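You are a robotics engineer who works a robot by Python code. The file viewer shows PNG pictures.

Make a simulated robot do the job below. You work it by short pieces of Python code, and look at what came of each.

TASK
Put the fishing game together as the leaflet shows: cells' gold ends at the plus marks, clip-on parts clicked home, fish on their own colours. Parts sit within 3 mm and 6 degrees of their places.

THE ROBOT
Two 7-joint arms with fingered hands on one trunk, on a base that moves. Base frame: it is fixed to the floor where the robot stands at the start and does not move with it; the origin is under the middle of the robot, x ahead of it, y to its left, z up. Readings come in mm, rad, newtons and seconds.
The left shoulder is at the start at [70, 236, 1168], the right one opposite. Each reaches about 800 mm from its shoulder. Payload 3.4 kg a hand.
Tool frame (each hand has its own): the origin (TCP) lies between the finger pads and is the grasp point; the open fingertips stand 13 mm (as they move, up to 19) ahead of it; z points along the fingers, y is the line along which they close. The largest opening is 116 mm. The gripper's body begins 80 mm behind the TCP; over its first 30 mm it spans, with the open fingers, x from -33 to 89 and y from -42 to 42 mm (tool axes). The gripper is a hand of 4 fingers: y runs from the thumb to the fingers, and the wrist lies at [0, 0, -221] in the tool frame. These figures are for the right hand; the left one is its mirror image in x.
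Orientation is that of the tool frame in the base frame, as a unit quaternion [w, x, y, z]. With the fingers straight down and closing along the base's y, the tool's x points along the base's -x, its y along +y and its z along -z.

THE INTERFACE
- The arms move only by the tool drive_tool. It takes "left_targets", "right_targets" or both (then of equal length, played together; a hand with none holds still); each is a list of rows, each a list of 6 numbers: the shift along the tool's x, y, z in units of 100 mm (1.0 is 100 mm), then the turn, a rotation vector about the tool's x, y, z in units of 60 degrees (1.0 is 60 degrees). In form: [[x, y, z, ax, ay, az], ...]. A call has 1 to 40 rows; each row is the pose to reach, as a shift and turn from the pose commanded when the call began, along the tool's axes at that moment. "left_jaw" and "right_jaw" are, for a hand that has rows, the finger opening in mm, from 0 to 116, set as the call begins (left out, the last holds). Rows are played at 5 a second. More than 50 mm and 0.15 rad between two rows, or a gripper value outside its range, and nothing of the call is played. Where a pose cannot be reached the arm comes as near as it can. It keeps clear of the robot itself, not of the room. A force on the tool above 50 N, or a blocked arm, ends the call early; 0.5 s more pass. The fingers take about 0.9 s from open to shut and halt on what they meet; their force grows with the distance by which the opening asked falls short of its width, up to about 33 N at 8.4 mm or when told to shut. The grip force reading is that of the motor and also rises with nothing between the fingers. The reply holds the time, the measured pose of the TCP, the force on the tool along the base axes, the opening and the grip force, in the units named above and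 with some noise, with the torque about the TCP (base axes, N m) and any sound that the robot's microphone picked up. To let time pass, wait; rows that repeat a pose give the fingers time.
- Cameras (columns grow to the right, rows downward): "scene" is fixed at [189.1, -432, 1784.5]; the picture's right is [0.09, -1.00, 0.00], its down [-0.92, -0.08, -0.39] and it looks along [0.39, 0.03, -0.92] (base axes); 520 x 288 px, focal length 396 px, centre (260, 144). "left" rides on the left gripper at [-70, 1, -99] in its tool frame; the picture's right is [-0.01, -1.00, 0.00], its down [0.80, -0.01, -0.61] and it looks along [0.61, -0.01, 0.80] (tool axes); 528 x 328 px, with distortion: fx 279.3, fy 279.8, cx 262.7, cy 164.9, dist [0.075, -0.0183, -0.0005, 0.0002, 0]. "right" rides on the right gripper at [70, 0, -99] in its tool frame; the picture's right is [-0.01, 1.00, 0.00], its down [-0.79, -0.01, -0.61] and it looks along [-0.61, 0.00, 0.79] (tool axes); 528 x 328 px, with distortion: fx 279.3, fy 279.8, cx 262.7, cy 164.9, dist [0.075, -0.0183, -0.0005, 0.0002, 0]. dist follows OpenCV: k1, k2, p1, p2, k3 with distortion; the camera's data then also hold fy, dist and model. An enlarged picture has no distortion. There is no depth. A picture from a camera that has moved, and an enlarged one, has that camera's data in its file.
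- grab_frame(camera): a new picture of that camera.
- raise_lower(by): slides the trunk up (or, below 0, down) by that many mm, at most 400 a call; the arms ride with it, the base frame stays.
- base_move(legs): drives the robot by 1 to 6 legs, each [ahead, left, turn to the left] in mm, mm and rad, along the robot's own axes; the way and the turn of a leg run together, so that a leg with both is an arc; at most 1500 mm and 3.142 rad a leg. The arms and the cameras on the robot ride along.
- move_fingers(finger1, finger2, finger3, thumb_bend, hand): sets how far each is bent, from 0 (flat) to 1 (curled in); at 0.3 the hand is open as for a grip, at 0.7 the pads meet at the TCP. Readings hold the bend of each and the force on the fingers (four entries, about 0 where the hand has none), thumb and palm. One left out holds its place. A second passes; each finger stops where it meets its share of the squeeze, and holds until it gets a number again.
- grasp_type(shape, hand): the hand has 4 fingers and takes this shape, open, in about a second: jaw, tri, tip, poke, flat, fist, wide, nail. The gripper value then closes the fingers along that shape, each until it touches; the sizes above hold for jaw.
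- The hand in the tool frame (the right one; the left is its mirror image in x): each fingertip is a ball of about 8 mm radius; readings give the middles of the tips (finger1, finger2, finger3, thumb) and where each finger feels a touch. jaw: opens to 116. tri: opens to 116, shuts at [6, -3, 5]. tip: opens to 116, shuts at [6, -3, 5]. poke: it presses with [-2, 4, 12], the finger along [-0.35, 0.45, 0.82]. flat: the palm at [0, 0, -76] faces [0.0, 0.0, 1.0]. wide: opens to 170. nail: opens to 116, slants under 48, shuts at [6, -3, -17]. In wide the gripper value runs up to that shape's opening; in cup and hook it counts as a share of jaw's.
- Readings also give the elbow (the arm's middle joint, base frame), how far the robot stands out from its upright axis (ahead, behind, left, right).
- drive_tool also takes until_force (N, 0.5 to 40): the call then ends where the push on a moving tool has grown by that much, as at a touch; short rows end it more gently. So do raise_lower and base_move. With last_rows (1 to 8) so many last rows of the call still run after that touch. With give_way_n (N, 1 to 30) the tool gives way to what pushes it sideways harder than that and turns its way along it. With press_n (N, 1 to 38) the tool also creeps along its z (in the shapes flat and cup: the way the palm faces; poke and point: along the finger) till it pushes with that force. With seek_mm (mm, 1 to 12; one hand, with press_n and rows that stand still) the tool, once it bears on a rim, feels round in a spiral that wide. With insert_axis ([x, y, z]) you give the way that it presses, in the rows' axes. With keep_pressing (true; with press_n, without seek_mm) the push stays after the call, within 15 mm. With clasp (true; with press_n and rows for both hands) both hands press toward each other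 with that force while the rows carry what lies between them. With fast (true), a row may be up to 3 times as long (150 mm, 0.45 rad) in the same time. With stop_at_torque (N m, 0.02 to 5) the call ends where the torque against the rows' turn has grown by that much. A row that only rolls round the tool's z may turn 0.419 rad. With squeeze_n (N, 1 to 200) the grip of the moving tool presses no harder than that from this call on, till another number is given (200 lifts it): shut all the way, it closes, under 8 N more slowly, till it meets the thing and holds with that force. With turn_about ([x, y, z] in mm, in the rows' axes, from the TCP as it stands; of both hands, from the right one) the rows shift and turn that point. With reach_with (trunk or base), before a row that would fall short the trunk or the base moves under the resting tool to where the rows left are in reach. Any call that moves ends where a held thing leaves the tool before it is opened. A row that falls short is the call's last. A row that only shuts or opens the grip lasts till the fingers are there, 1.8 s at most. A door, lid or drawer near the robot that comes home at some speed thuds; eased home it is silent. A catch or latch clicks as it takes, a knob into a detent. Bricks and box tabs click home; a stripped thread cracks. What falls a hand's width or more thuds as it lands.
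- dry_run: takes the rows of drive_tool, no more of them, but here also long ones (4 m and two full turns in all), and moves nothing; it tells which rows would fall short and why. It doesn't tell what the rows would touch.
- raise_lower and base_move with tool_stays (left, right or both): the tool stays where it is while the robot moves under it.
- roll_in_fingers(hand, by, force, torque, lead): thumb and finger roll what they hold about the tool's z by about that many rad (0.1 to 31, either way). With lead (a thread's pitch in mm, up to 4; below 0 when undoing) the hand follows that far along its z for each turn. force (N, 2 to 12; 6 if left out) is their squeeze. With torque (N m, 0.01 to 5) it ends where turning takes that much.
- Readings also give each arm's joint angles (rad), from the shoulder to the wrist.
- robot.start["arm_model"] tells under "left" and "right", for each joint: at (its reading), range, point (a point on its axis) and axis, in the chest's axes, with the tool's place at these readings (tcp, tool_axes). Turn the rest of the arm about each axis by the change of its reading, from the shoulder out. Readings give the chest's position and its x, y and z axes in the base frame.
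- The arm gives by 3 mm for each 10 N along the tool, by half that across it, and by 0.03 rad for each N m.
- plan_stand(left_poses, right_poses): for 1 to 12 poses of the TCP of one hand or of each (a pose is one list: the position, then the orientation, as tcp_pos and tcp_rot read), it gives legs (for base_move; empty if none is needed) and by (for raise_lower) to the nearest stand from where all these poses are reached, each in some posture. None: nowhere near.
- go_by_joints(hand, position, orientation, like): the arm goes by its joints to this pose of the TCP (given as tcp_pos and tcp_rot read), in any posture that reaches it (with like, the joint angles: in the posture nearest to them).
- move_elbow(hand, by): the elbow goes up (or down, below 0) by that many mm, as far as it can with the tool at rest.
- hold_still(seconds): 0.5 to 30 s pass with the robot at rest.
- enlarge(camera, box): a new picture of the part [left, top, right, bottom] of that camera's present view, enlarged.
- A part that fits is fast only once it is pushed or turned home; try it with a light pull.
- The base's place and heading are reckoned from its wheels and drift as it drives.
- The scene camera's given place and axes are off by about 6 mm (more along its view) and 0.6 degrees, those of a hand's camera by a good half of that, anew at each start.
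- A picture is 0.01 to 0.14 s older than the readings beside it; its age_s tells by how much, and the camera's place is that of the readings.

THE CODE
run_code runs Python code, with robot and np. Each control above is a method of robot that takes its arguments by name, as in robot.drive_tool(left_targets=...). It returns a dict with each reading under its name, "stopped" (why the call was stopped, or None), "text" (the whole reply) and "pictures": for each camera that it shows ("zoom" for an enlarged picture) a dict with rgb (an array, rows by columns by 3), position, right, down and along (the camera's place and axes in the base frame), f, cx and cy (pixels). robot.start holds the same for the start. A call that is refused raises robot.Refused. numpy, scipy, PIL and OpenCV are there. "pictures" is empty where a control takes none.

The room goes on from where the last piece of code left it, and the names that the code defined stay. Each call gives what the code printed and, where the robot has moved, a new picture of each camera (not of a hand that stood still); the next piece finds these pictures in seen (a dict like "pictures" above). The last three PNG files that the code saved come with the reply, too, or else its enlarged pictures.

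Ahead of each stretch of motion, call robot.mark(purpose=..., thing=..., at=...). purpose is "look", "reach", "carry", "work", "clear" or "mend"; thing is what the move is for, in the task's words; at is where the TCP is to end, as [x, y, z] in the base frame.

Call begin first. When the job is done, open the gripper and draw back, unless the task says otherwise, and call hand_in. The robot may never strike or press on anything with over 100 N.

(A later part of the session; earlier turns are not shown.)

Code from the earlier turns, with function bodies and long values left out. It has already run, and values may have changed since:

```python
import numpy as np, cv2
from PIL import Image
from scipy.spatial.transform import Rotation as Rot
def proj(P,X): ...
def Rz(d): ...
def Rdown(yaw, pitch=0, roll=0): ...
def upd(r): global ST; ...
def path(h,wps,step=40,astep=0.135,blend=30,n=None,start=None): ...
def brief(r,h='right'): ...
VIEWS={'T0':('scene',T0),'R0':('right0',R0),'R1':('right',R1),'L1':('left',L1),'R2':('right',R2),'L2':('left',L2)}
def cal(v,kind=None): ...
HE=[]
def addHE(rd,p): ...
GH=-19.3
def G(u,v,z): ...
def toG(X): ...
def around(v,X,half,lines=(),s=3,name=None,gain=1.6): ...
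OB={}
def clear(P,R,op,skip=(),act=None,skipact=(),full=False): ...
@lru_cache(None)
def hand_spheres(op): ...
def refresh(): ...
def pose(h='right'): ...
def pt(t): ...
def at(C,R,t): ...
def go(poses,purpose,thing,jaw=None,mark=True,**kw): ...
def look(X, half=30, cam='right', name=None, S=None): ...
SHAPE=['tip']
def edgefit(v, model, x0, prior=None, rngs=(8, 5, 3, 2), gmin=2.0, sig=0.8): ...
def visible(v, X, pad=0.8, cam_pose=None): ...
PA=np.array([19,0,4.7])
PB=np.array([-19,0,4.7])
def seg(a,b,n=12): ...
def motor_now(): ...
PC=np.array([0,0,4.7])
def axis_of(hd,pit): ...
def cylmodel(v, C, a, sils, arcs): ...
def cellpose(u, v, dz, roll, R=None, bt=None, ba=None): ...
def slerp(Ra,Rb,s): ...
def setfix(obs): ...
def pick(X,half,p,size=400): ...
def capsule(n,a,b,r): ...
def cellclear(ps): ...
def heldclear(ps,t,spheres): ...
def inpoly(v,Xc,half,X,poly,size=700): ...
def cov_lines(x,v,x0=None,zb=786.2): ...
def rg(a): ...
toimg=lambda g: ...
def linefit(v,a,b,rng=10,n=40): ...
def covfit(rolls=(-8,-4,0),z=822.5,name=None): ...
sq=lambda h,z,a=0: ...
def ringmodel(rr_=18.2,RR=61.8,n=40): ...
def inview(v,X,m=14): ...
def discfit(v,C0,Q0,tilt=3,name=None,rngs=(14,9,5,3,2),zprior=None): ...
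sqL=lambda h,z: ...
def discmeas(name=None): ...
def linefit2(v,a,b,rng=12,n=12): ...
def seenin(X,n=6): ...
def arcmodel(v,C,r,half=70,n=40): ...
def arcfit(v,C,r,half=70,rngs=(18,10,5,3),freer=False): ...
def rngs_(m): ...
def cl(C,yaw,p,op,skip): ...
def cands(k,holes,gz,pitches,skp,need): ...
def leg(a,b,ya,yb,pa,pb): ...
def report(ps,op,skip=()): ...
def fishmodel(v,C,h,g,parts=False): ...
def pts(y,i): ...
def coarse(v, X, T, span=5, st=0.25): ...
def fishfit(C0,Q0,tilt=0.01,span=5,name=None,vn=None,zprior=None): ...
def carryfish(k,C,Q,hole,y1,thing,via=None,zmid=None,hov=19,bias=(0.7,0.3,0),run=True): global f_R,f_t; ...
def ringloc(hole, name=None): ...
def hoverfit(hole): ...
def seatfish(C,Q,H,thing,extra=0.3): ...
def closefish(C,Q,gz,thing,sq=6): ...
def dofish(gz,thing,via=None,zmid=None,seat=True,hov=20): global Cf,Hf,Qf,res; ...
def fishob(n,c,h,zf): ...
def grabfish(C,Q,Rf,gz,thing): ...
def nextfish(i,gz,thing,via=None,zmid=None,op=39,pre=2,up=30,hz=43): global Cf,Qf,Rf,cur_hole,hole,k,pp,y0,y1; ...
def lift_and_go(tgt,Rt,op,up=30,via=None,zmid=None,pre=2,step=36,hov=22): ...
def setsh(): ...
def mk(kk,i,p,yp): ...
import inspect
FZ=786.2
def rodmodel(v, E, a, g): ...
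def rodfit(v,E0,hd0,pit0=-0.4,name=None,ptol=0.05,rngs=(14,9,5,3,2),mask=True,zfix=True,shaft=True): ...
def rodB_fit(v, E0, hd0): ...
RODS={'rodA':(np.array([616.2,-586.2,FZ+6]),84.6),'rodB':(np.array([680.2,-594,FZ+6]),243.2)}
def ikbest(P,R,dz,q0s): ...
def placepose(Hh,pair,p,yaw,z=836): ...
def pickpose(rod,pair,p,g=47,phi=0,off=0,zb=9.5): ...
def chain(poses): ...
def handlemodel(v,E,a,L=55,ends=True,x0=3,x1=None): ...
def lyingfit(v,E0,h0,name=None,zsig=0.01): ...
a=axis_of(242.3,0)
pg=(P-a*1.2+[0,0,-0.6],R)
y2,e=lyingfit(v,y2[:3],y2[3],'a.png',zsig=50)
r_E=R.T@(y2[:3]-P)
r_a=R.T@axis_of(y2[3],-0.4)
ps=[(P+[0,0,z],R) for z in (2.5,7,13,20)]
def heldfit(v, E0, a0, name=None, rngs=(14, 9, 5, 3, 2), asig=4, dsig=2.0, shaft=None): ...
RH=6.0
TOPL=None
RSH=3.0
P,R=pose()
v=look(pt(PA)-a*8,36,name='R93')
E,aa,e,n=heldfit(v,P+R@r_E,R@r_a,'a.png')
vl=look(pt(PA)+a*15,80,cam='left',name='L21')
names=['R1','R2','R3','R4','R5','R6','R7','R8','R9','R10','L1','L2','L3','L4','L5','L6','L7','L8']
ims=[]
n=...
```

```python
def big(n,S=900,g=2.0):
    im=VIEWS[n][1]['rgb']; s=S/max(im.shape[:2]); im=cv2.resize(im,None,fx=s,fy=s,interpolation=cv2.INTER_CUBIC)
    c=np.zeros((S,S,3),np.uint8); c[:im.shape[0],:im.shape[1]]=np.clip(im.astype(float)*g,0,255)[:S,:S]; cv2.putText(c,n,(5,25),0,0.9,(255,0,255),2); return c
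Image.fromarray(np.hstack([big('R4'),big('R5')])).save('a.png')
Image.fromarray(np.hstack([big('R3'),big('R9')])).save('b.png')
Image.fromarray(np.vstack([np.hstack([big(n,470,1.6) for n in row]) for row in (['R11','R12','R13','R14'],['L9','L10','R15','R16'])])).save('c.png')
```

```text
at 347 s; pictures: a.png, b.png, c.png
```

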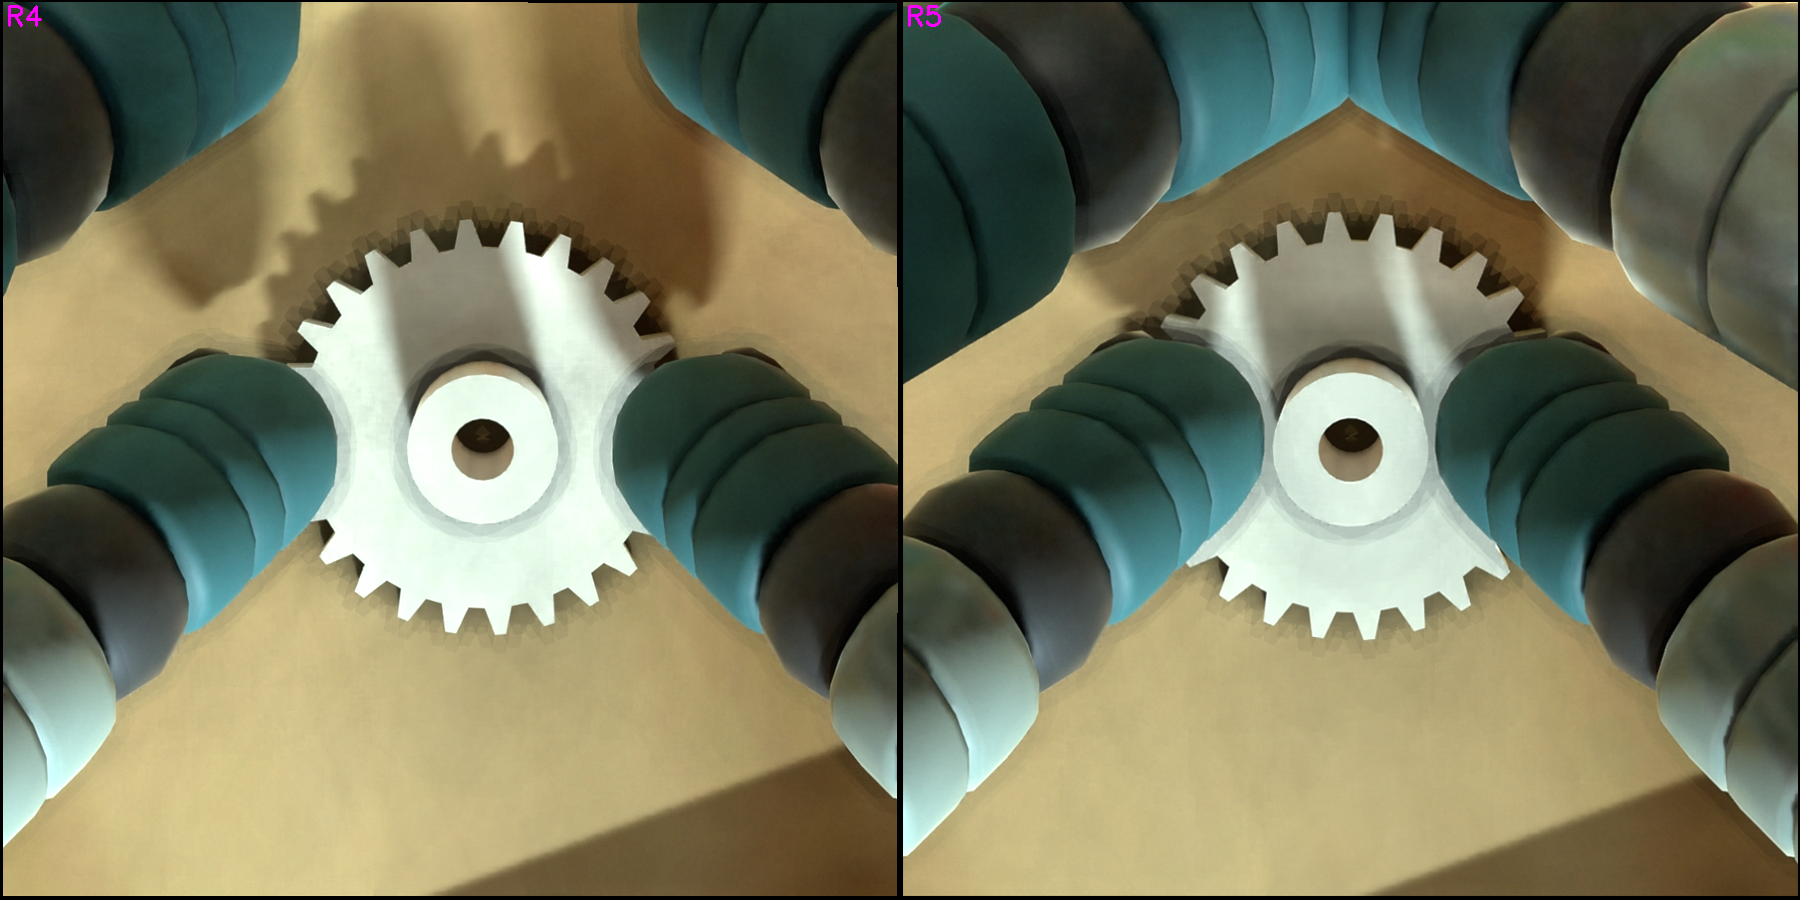

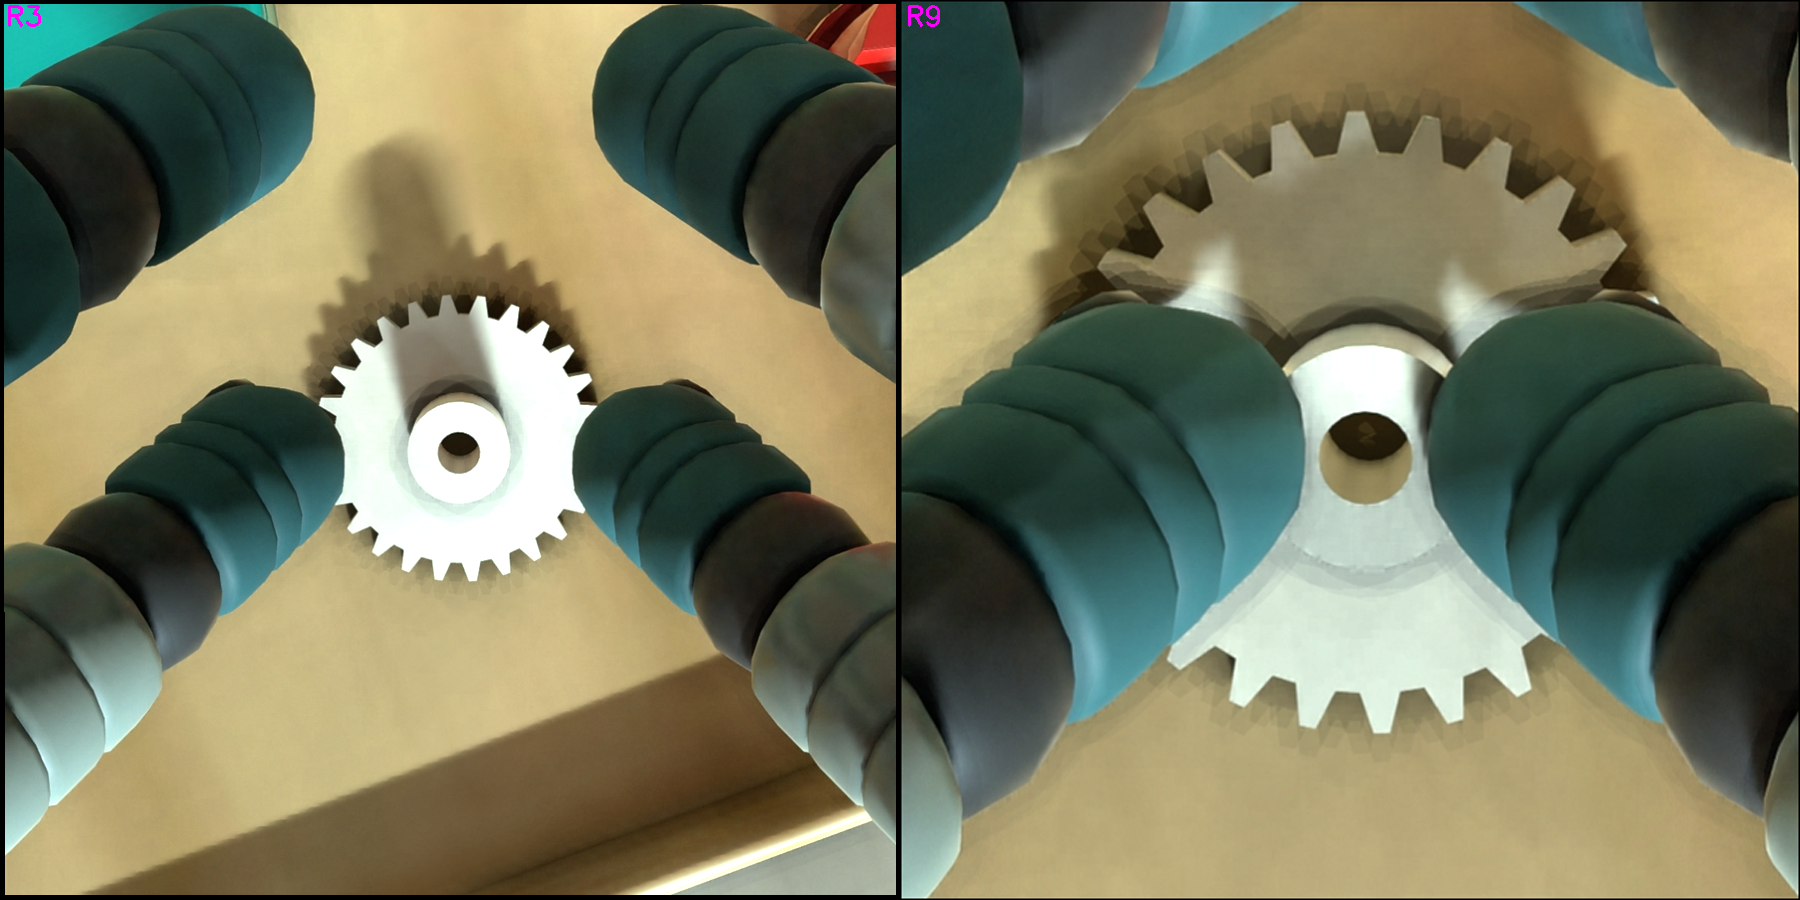

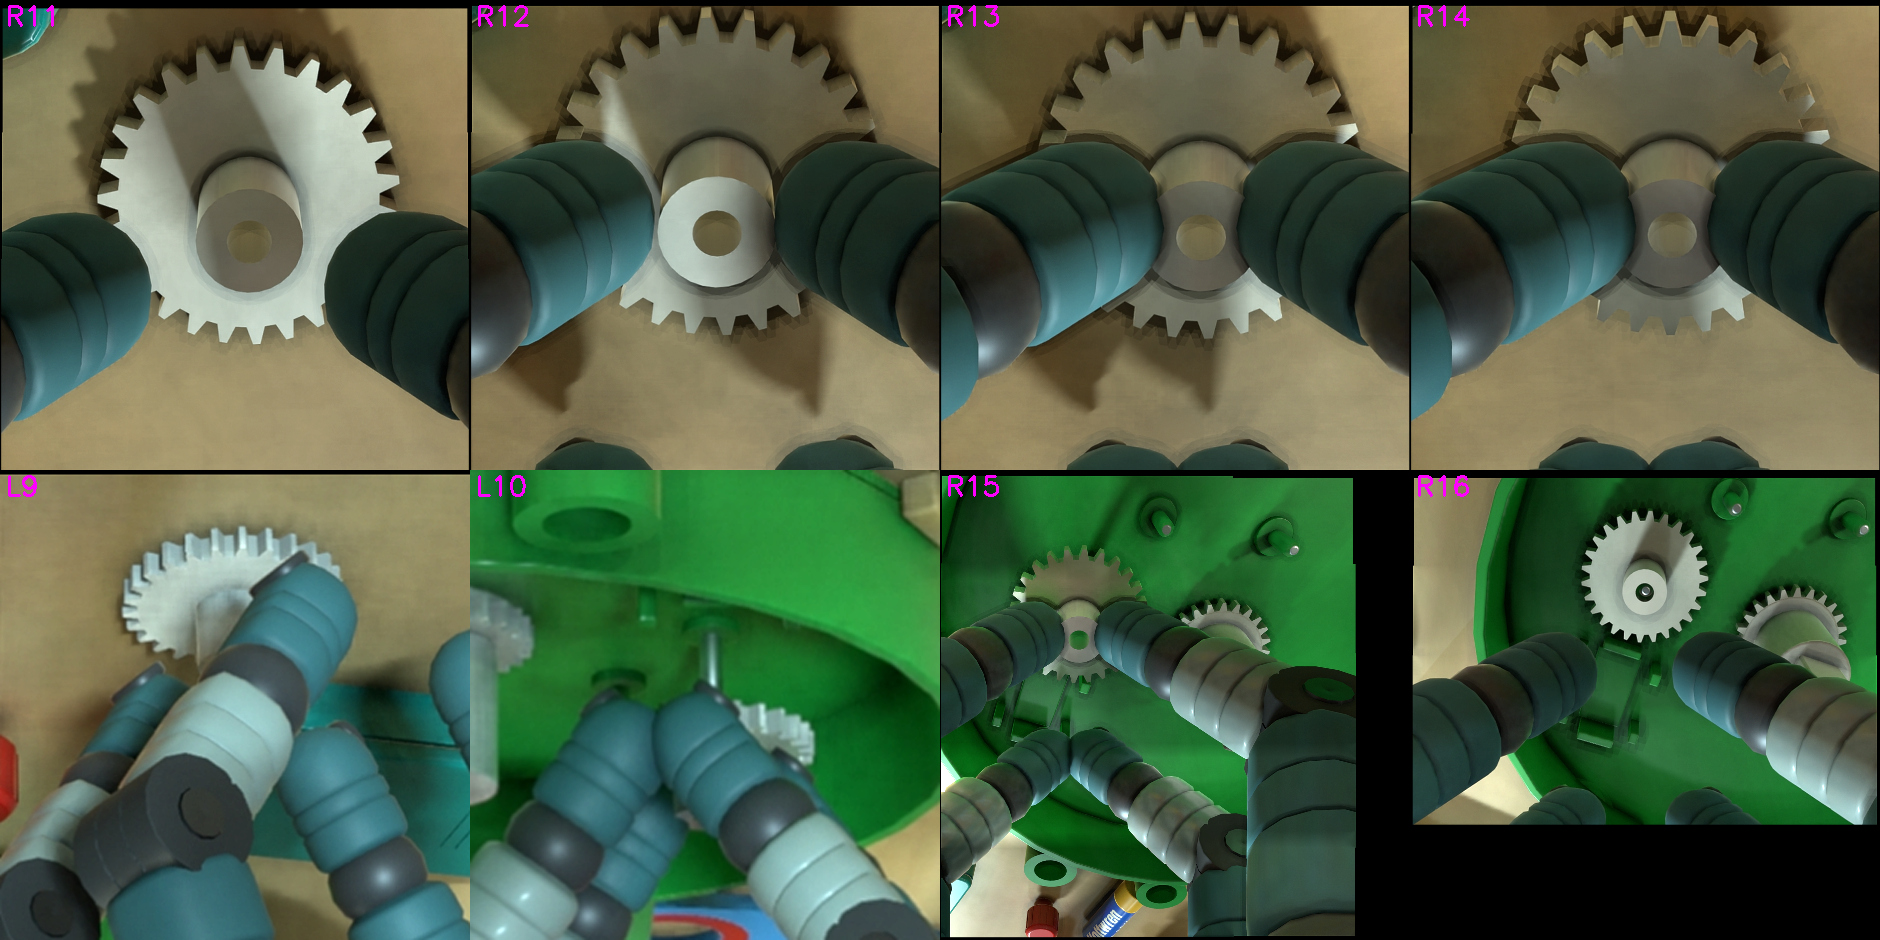

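```python
names=['R%d'%i for i in range(31,55)]
Image.fromarray(np.vstack([np.hstack([big(n,310,1.6) for n in names[i*6:i*6+6]]) for i in range(4)])).save('a.png')
print(type(HE),len(HE)); print(HE[-1] if not isinstance(HE,dict) else list(HE)[:3])
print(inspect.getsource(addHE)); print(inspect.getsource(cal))
```

```text
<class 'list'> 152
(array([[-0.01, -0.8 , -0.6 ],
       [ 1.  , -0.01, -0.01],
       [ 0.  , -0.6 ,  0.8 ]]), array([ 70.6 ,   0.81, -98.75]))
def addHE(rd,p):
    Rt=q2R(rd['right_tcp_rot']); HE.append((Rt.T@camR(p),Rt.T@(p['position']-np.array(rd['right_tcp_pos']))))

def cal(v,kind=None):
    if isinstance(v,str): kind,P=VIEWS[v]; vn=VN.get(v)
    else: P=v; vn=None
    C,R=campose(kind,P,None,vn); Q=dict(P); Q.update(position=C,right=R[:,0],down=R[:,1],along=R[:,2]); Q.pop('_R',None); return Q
at 347 s; pictures: a.png
```

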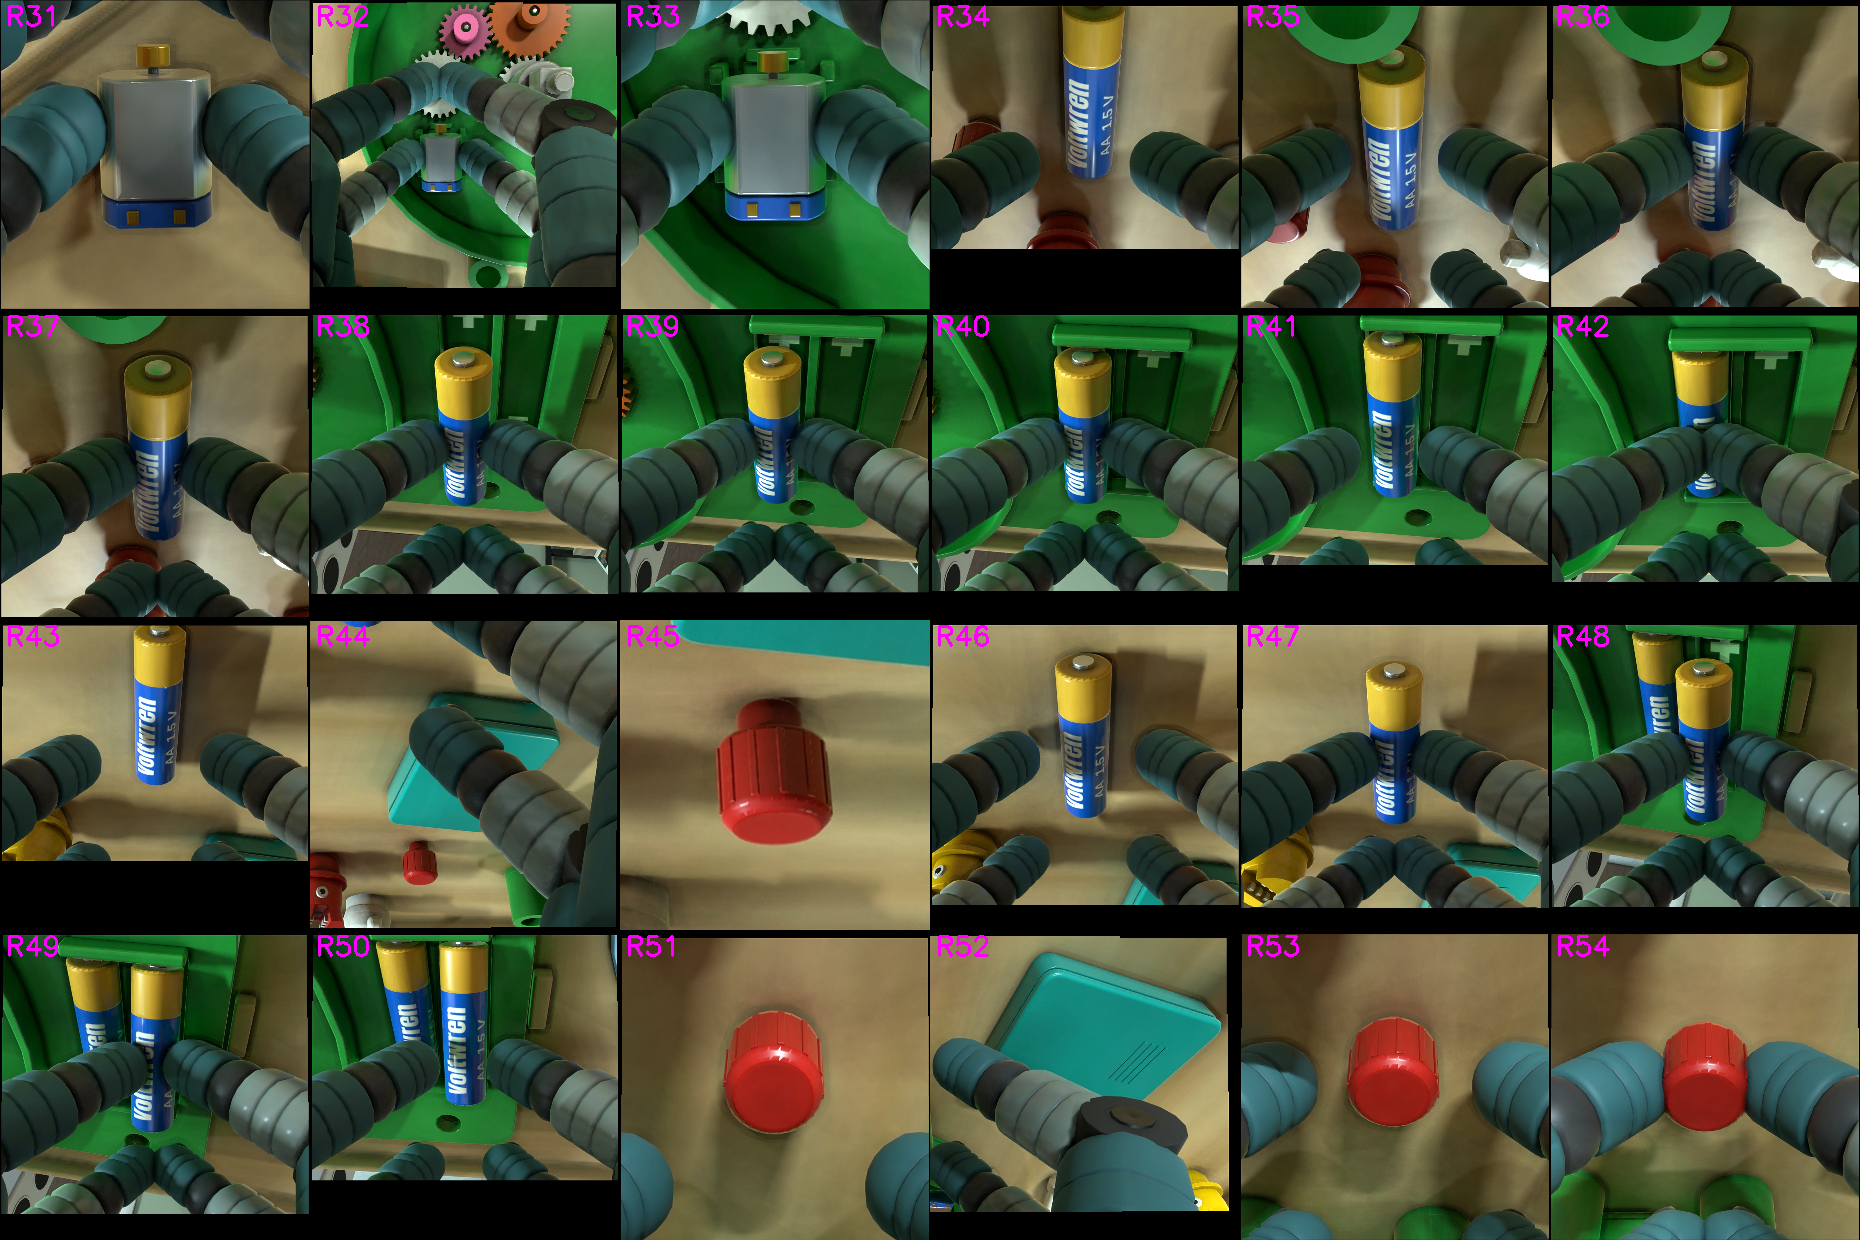

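```python
v=cal('R93'); P,R=pose(); Mc=np.array([v['right'],v['down'],v['along']]); pa_c=Mc@(pt(PA)-v['position'])
ims=[]
for n in ['R36','R37','R38','R39','R40','R47','R48','R92']:
    v=cal(n); Mc=np.array([v['right'],v['down'],v['along']]); X=v['position']+Mc.T@pa_c
    im=around(v,X,12,[],480,None,2.5); cv2.putText(im,n,(5,25),0,0.9,(255,0,255),2)
    for k in range(-10,11,2): cv2.line(im,(240+k*20,235),(240+k*20,245),(255,255,0),1)
    ims.append(im)
Image.fromarray(np.vstack([np.hstack(ims[:4]),np.hstack(ims[4:])])).save('a.png')
# nail profile, from the left camera
vl=look(pt(PC),25,cam='left',name='L22'); around(vl,(pt(PA)+pt(PB))/2,32,[np.array([pt(PB+[dx,sg*7,dz]) for dx in (-4,4) for sg in (1,-1) for dz in (0,9.5)])],1200,'b.png',1.5)
```

```text
at 347 s; pictures: a.png, b.png
```

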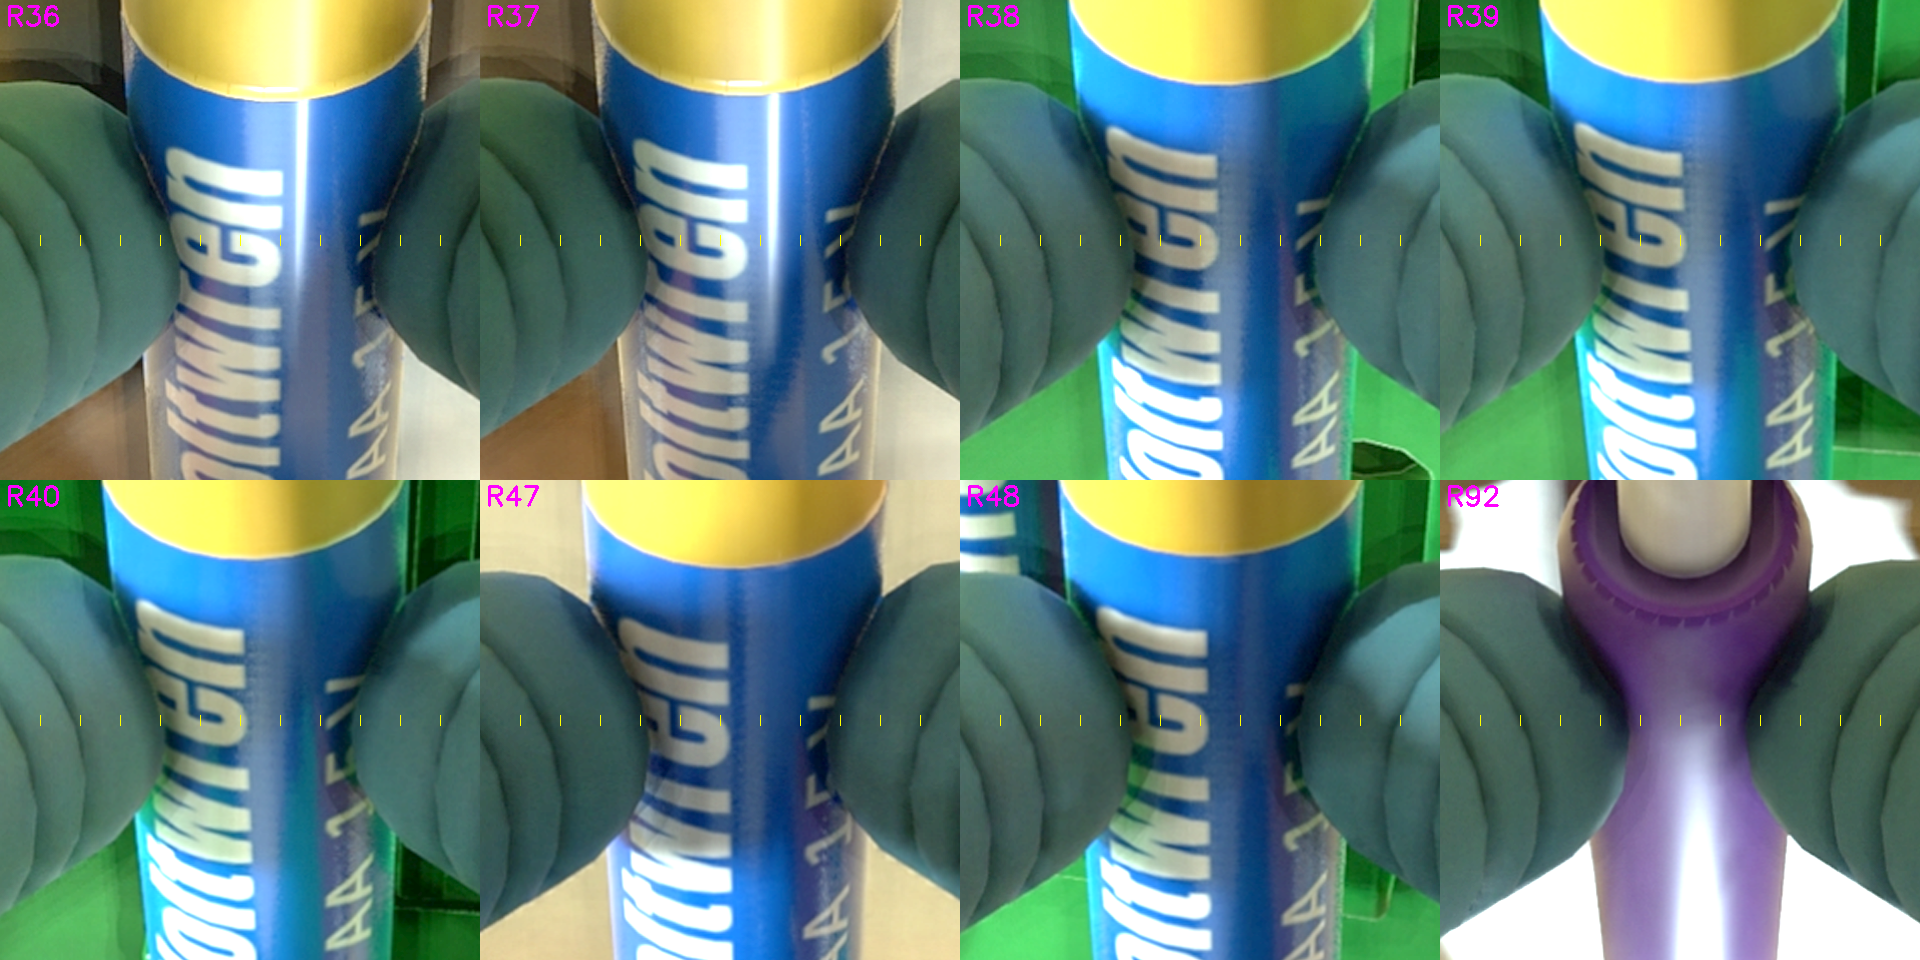

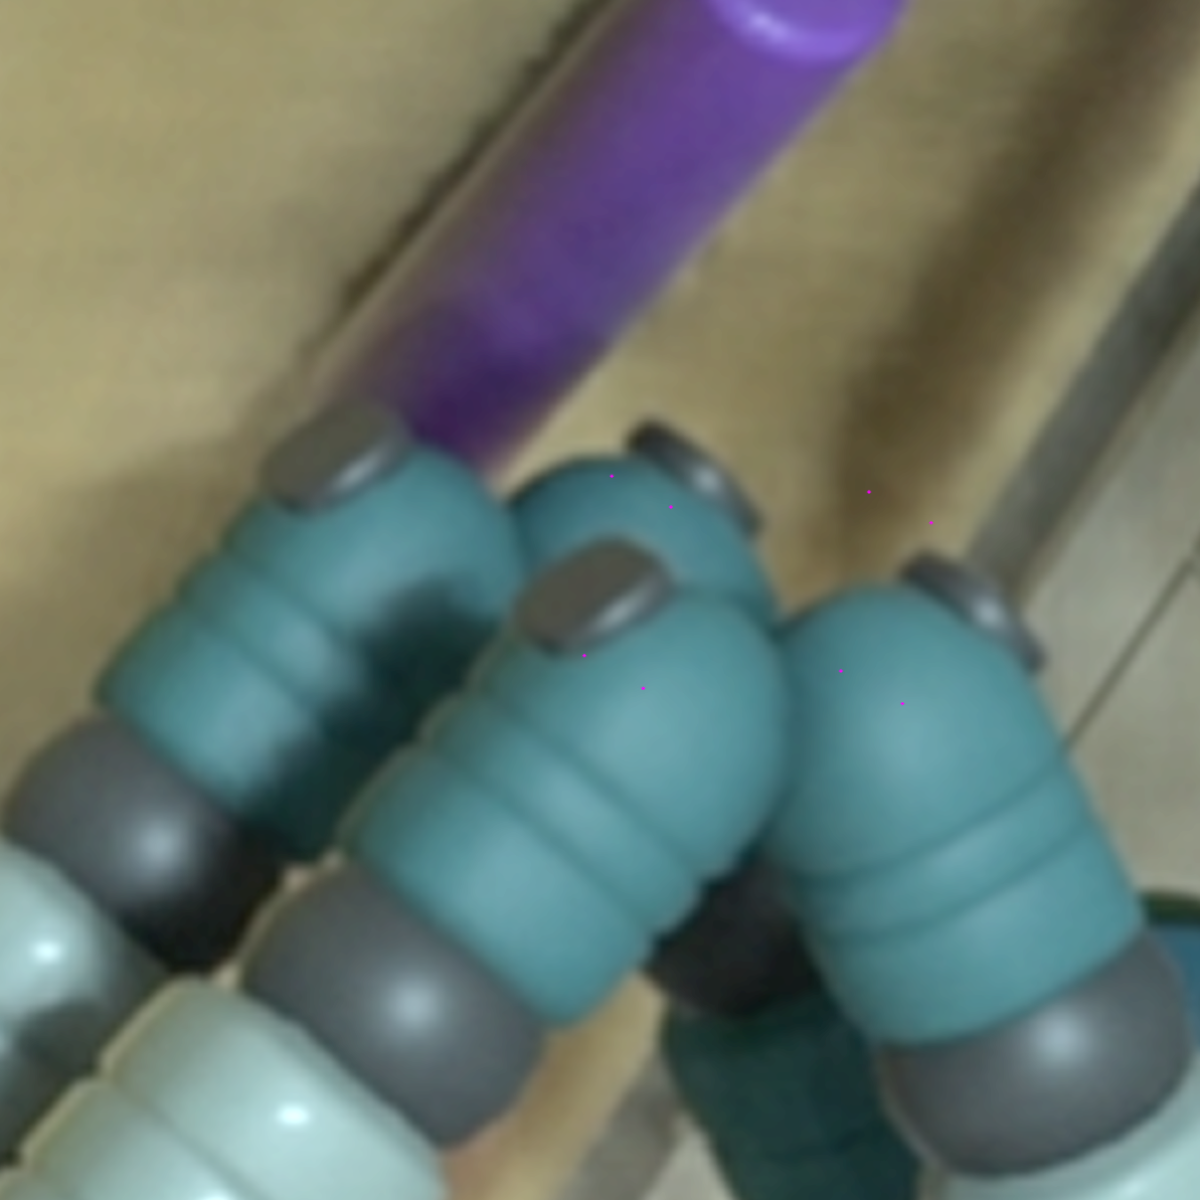

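```python
f=OB['leaflet']; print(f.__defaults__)
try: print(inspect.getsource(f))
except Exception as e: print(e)
for u in (250,260,270,280,300,320):
    zs=np.arange(770,900,0.5); d=f(np.array([G(u,-130,z) for z in zs])); print(u,zs[d<=0].max() if (d<=0).any() else None,end='; ')
print()
P,R=pose()
for d in ([0,0,0],[0,0,10],[0,0,20],[0,0,30],[-10,0,15],[-15,0,20],[-20,0,15]):
    dd=Rz(GH)@np.array(d,float); print(d,[clear(P+dd,R,op)[:3] for op in (40,80,116)])
def setshape(s):
    SHAPE[0]=s; hand_spheres.cache_clear()
setshape('nail'); PAn=np.array([19,0,-18.]); PBn=np.array([-19,0,-18.])
def pickn(rod,p,g=47,phi=0,off=0,zb=9.7):
    E,h=RODS[rod]; a=axis_of(h,0); s=np.cross(a,[0,0,1.]); Rr=Rot.from_rotvec(a*np.radians(phi)).as_matrix()
    up=Rr@np.array([0,0,1.]); k=zb+12*abs(np.tan(np.radians(phi)))-6/up[2]
    return at(E+a*g+up*k+s*off,Rr@Rdown(h+180,p),PAn)
for p in (33,37,41):
    for phi in (0,4,8): print('B',p,phi,clear(*pickn('rodB',p,phi=phi),20,full=True,skip=('floor','rodB')))
for p in (30,36):
    for phi in (0,12,18): print('A',p,phi,clear(*pickn('rodA',p,phi=phi),20,full=True,skip=('floor','rodA')))
setshape('tip')
```

```text
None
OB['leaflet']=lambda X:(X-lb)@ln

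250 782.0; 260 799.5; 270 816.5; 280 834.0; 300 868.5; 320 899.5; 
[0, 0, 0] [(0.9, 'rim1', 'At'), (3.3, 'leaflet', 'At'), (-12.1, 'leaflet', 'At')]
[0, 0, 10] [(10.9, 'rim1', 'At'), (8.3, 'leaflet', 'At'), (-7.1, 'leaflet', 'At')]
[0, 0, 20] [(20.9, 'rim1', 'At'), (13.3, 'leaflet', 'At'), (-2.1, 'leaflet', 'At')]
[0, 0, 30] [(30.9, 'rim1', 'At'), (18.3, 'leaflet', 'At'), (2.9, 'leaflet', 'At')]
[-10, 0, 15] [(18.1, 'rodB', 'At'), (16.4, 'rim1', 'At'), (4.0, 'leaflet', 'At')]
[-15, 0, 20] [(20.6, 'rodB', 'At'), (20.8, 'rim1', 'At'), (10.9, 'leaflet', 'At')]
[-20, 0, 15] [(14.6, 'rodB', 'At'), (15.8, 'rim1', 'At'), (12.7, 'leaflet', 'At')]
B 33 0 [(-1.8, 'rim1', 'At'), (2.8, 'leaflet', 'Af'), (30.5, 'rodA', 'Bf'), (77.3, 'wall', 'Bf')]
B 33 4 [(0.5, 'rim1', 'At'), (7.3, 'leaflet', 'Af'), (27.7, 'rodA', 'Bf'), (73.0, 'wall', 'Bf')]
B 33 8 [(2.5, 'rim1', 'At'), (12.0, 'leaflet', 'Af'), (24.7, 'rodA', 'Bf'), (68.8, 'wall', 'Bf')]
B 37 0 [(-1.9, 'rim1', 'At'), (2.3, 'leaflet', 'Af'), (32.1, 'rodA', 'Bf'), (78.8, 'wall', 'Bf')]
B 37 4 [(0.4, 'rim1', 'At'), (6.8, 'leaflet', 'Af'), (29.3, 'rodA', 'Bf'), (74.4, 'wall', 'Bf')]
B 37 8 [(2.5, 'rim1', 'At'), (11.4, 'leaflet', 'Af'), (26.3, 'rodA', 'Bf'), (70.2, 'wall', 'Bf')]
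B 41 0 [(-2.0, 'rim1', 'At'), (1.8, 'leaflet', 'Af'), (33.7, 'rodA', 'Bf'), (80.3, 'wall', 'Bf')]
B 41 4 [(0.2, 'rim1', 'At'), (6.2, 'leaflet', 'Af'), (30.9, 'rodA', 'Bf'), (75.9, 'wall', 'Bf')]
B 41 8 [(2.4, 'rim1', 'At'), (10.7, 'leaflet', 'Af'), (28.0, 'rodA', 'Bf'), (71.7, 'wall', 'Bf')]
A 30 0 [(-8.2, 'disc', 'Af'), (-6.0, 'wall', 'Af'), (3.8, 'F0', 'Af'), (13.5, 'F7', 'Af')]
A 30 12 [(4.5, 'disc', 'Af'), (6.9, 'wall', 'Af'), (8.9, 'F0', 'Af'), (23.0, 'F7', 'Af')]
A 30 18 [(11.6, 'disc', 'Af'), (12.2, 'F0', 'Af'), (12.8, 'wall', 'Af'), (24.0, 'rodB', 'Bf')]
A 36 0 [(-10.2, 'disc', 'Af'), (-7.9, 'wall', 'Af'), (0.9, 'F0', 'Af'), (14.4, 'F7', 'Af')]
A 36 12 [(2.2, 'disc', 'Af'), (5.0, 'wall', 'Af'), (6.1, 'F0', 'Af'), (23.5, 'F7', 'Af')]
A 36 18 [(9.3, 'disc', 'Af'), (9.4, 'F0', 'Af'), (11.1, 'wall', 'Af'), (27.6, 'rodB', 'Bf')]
at 347 s; pictures: none, as the robot has not moved
```

```python
v=cal('R93'); yB,e=lyingfit(v,np.array([680.5,-592.5,790.8]),242.3,None,zsig=0.5); print(yB,e)
P,R=pose(); Pn,Rn=pickn('rodB',37,phi=8)
P1=P+Rz(GH)@np.array([-15,0,19.])
ps=path('right',[(P1,Rn)],step=12,astep=0.06)
print([clear(P1,Rn,op,full=True)[:2] for op in (0,60,116)])
if report(ps,0) and clear(P1,Rn,116)[0]>6:
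    r=go(ps,'mend','fishing rod')
    r=upd(robot.grasp_type(shape='nail',hand='right')); setshape('nail'); brief(r); refresh()
```

```text
[ 679.53 -591.17  789.98  242.76] 0.08550247387869644
[[(20.2, 'rodB', 'At'), (28.3, 'floor', 'At')], [(24.1, 'floor', 'At'), (25.6, 'rodA', 'At')], [(14.0, 'leaflet', 'At'), (20.2, 'floor', 'At')]]
5 [(2.5, 'rodB'), (8.4, 'rodB'), (14.2, 'rodB'), (18.4, 'rodB'), (20.2, 'rodB')]
t 348.9 stop None P [ 646.97 -617.13  840.79] yaw/pitch/roll [ 68.52  36.4  -10.16] F [-0.7, 0.3, 0.1] w 0.2 gf 5.9
  q [0.808, 0.955, -1.269, 1.11, -1.056, 0.908, -0.195] el [307.8, -644.1, 1167.2] tips [[19.5, 5.1, 3.3], [-18.6, 5.1, 5.8], [-19.0, -6.3, 4.5], [18.1, -5.3, 4.0]] ff [0.0, 0.0, 0.1, 0.0, 0.1, 0.1]
  >> right joints allow a turn about the tool's z of: [3.316, -2.793]
  err [-2.2  -0.11  0.81] [-0.22 -0.07  0.03]
t 349.8 stop None P [ 646.97 -617.13  840.79] yaw/pitch/roll [ 68.52  36.4  -10.16] F [-0.8, -0.5, 0.5] w 115.7 gf 0.0
  q [0.808, 0.953, -1.269, 1.11, -1.054, 0.909, -0.197] el [307.8, -644.1, 1167.2] tips [[18.0, 62.2, 7.4], [-19.5, 62.1, 5.5], [-19.3, -61.5, 6.8], [18.1, -63.8, 5.5]] ff [0.0, 0.0, 0.0, 0.0, 0.0, 0.1]
at 350 s; pictures: scene, right
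```

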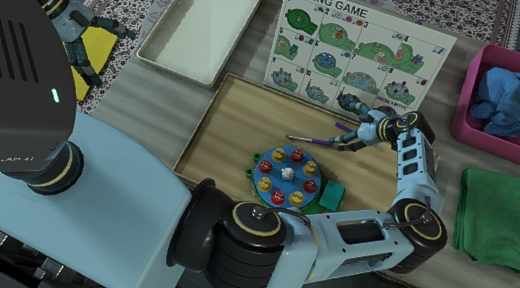

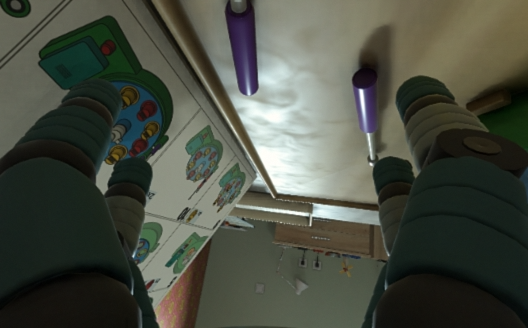

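```python
RODS['rodB']=(np.array([680.3,-591.3,FZ+6]),242.7)
Pn,Rn=pickn('rodB',37,g=47,phi=8); P,R=pose(); Ph=Pn+[0,0,13]
ps=[(P+(Ph-P)*k,slerp(R,Rn,k)) for k in (0.03,0.09,0.2,0.42,0.68,0.9,1)]
report(ps,22)
r=go(ps,'mend','fishing rod',jaw=27)
E,h=RODS['rodB']; v=look(E+axis_of(h,0)*40,42,name='R94')
y2,e=lyingfit(v,np.array([680.3,-591.3,790.5]),h,None,zsig=1); print(y2,e,'rel',Rz(-y2[3])@(pt(PAn)-y2[:3]))
around(v,E+axis_of(h,0)*40,40,[handlemodel(v,y2[:3],axis_of(y2[3],-0.4))[0]],1000,'a.png',1.6)
vl=look(pt(PAn),45,cam='left',name='L23'); around(vl,(pt(PAn)+pt(PBn))/2,45,[],1100,'b.png',1.5)
```

```text
7 [(39.2, 'rodB'), (37.2, 'rodB'), (33.6, 'rodB'), (26.5, 'rodB'), (19.4, 'rodB'), (13.0, 'rodB'), (9.6, 'rodB')]
t 351.8 stop None P [ 672.15 -609.4   806.85] yaw/pitch/roll [ 68.65  36.55 -10.01] F [-0.7, 0.4, 1.1] w 27.2 gf 0.1
  q [0.812, 0.766, -1.258, 0.848, -1.042, 0.937, -0.3] el [345.1, -616.9, 1144.3] tips [[18.7, 21.8, -16.6], [-17.9, 22.2, -17.1], [-19.1, -21.1, -17.1], [18.3, -21.6, -17.2]] ff [0.0, 0.0, 0.0, 0.0, 0.0, 0.1]
  >> right joints allow a turn about the tool's z of: [3.491, -2.618]
  err [ 1.78  0.41 -0.71] [-0.04 -0.01 -0.05]
[ 679.26 -590.9   790.39  242.96] 0.1996265974952871 rel [45.7   1.53 19.38]
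at 352 s; pictures: scene, right, a.png, b.png
```

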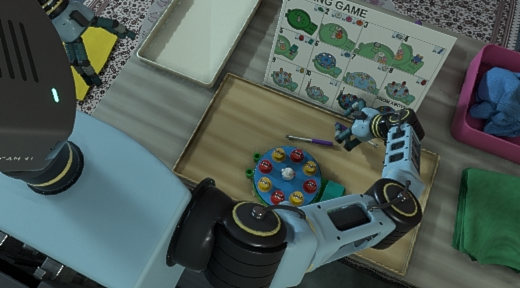

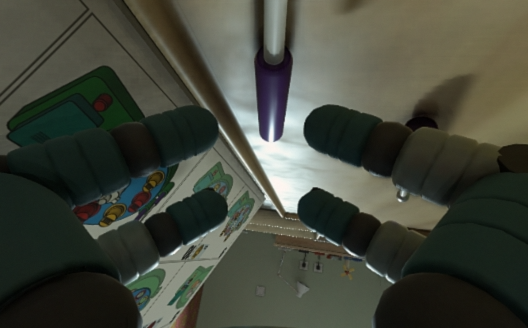

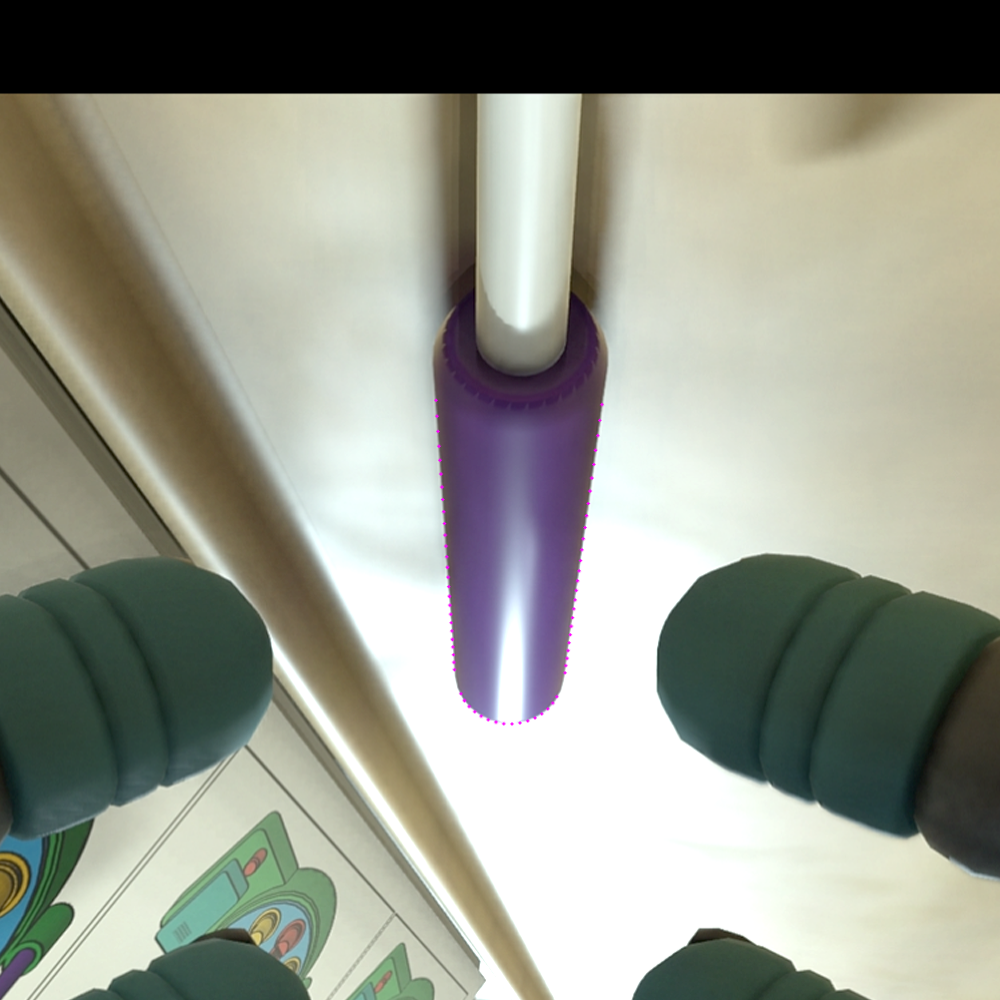

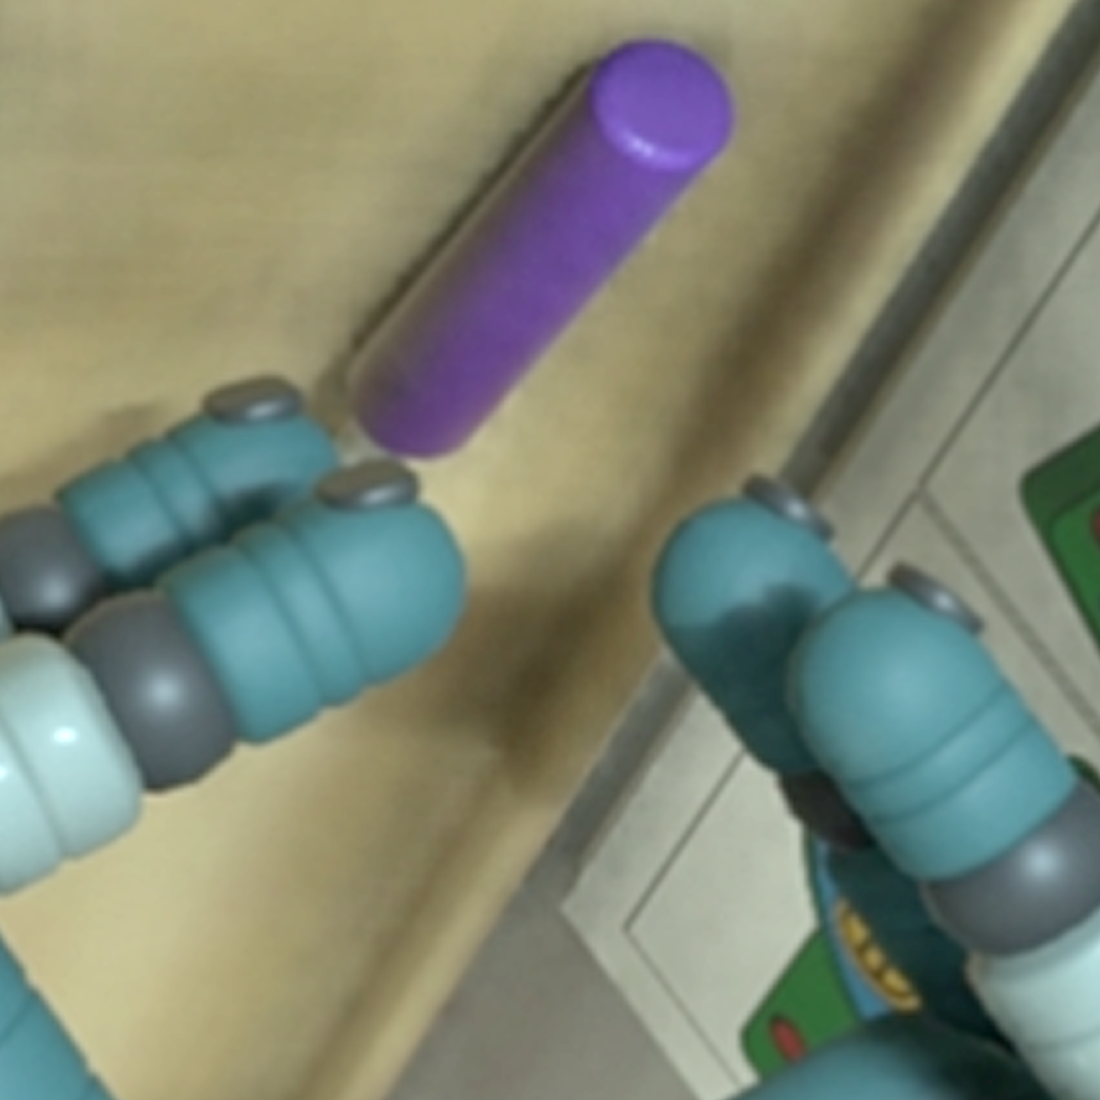

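```python
PAn=np.array([19,0,-17.2]); PBn=np.array([-19,0,-17.2])
a=axis_of(y2[3],-0.4); s=np.cross([0,0,1.],a); up=Rot.from_rotvec(a*np.radians(8)).as_matrix()@np.array([0,0,1.])
Rn=Rot.from_rotvec(axis_of(y2[3],0)*np.radians(8)).as_matrix()@Rdown(y2[3]+180,37)
A=y2[:3]+a*69+up*5.0; A0=pt(PAn); print(A,A0,toG(A))
ps=[at(np.r_[(A0+(A-A0)*k)[:2],A[2]+dz],Rn,PAn) for k,dz in [(0.25,13.5),(0.65,12),(0.95,9),(1,5.5),(1,3),(1,1.3),(1,0),(1,-1)]]
report(ps,16); print(clear(*ps[-2],16,full=True,skip=('floor','rodB')))
r=go(ps,'mend','fishing rod',jaw=16,until_force=2.5)
print(pt(PAn))
v=look(pt(PAn)-a*15,36,name='R95')
y3,e=lyingfit(v,y2[:3],y2[3],None,zsig=1); print(y3,e,'rel',Rz(-y3[3])@(pt(PAn)-y3[:3]))
around(v,pt(PAn)-a*10,28,[handlemodel(v,y3[:3],axis_of(y3[3],-0.4))[0]],1000,'a.png',1.6)
vl=look(pt(PAn),45,cam='left',name='L24'); around(vl,(pt(PAn)+pt(PBn))/2,45,[],1100,'b.png',1.5)
```

```text
[ 647.27 -652.04  794.86] [ 660.14 -631.92  809.15] [ 199.54 -125.29  794.86]
8 [(6.0, 'rodB'), (5.7, 'rodB'), (4.5, 'rodB'), (1.9, 'rodB'), (0.4, 'floor'), (-1.3, 'floor'), (-2.6, 'floor'), (-3.6, 'floor')]
[(6.0, 'rim1', 'At'), (15.4, 'leaflet', 'Af'), (32.7, 'rodA', 'Bt'), (77.3, 'deck', 'Af')]
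t 354.4 stop stopped in row 8 (right hand): the force on the tool changed by as much as was asked; the commanded pose now lies on the row's line, as far along as the tool got P [ 659.14 -630.93  794.56] yaw/pitch/roll [68.97 36.58 -9.83] F [0.2, 1.0, 0.8] w 16.0 gf 0.1
  q [0.801, 0.724, -1.23, 0.7, -1.011, 0.998, -0.419] el [353.6, -609.9, 1132.9] tips [[19.2, 15.9, -17.0], [-19.0, 15.4, -17.0], [-18.7, -16.8, -16.5], [17.4, -15.4, -17.0]] ff [1.0, 0.0, 0.0, 0.0, 0.0, 0.1]
  >> right_touch: [[22.8, 13.0, -6.9], -, -, -]
  >> right joints allow a turn about the tool's z of: [3.491, -2.618]
  >> stopped in row 8 (right hand): the force on the tool changed by as much as was asked; the commanded pose now lies on the row's line, as far along as the tool got
  err [-0.02 -1.48  2.98] [0.04 0.11 0.11]
[ 647.3  -653.54  796.85]
[ 679.41 -591.59  790.93  242.88] 0.22650594154308482 rel [69.78 -0.33  5.92]
at 354 s; pictures: scene, right, a.png, b.png
```

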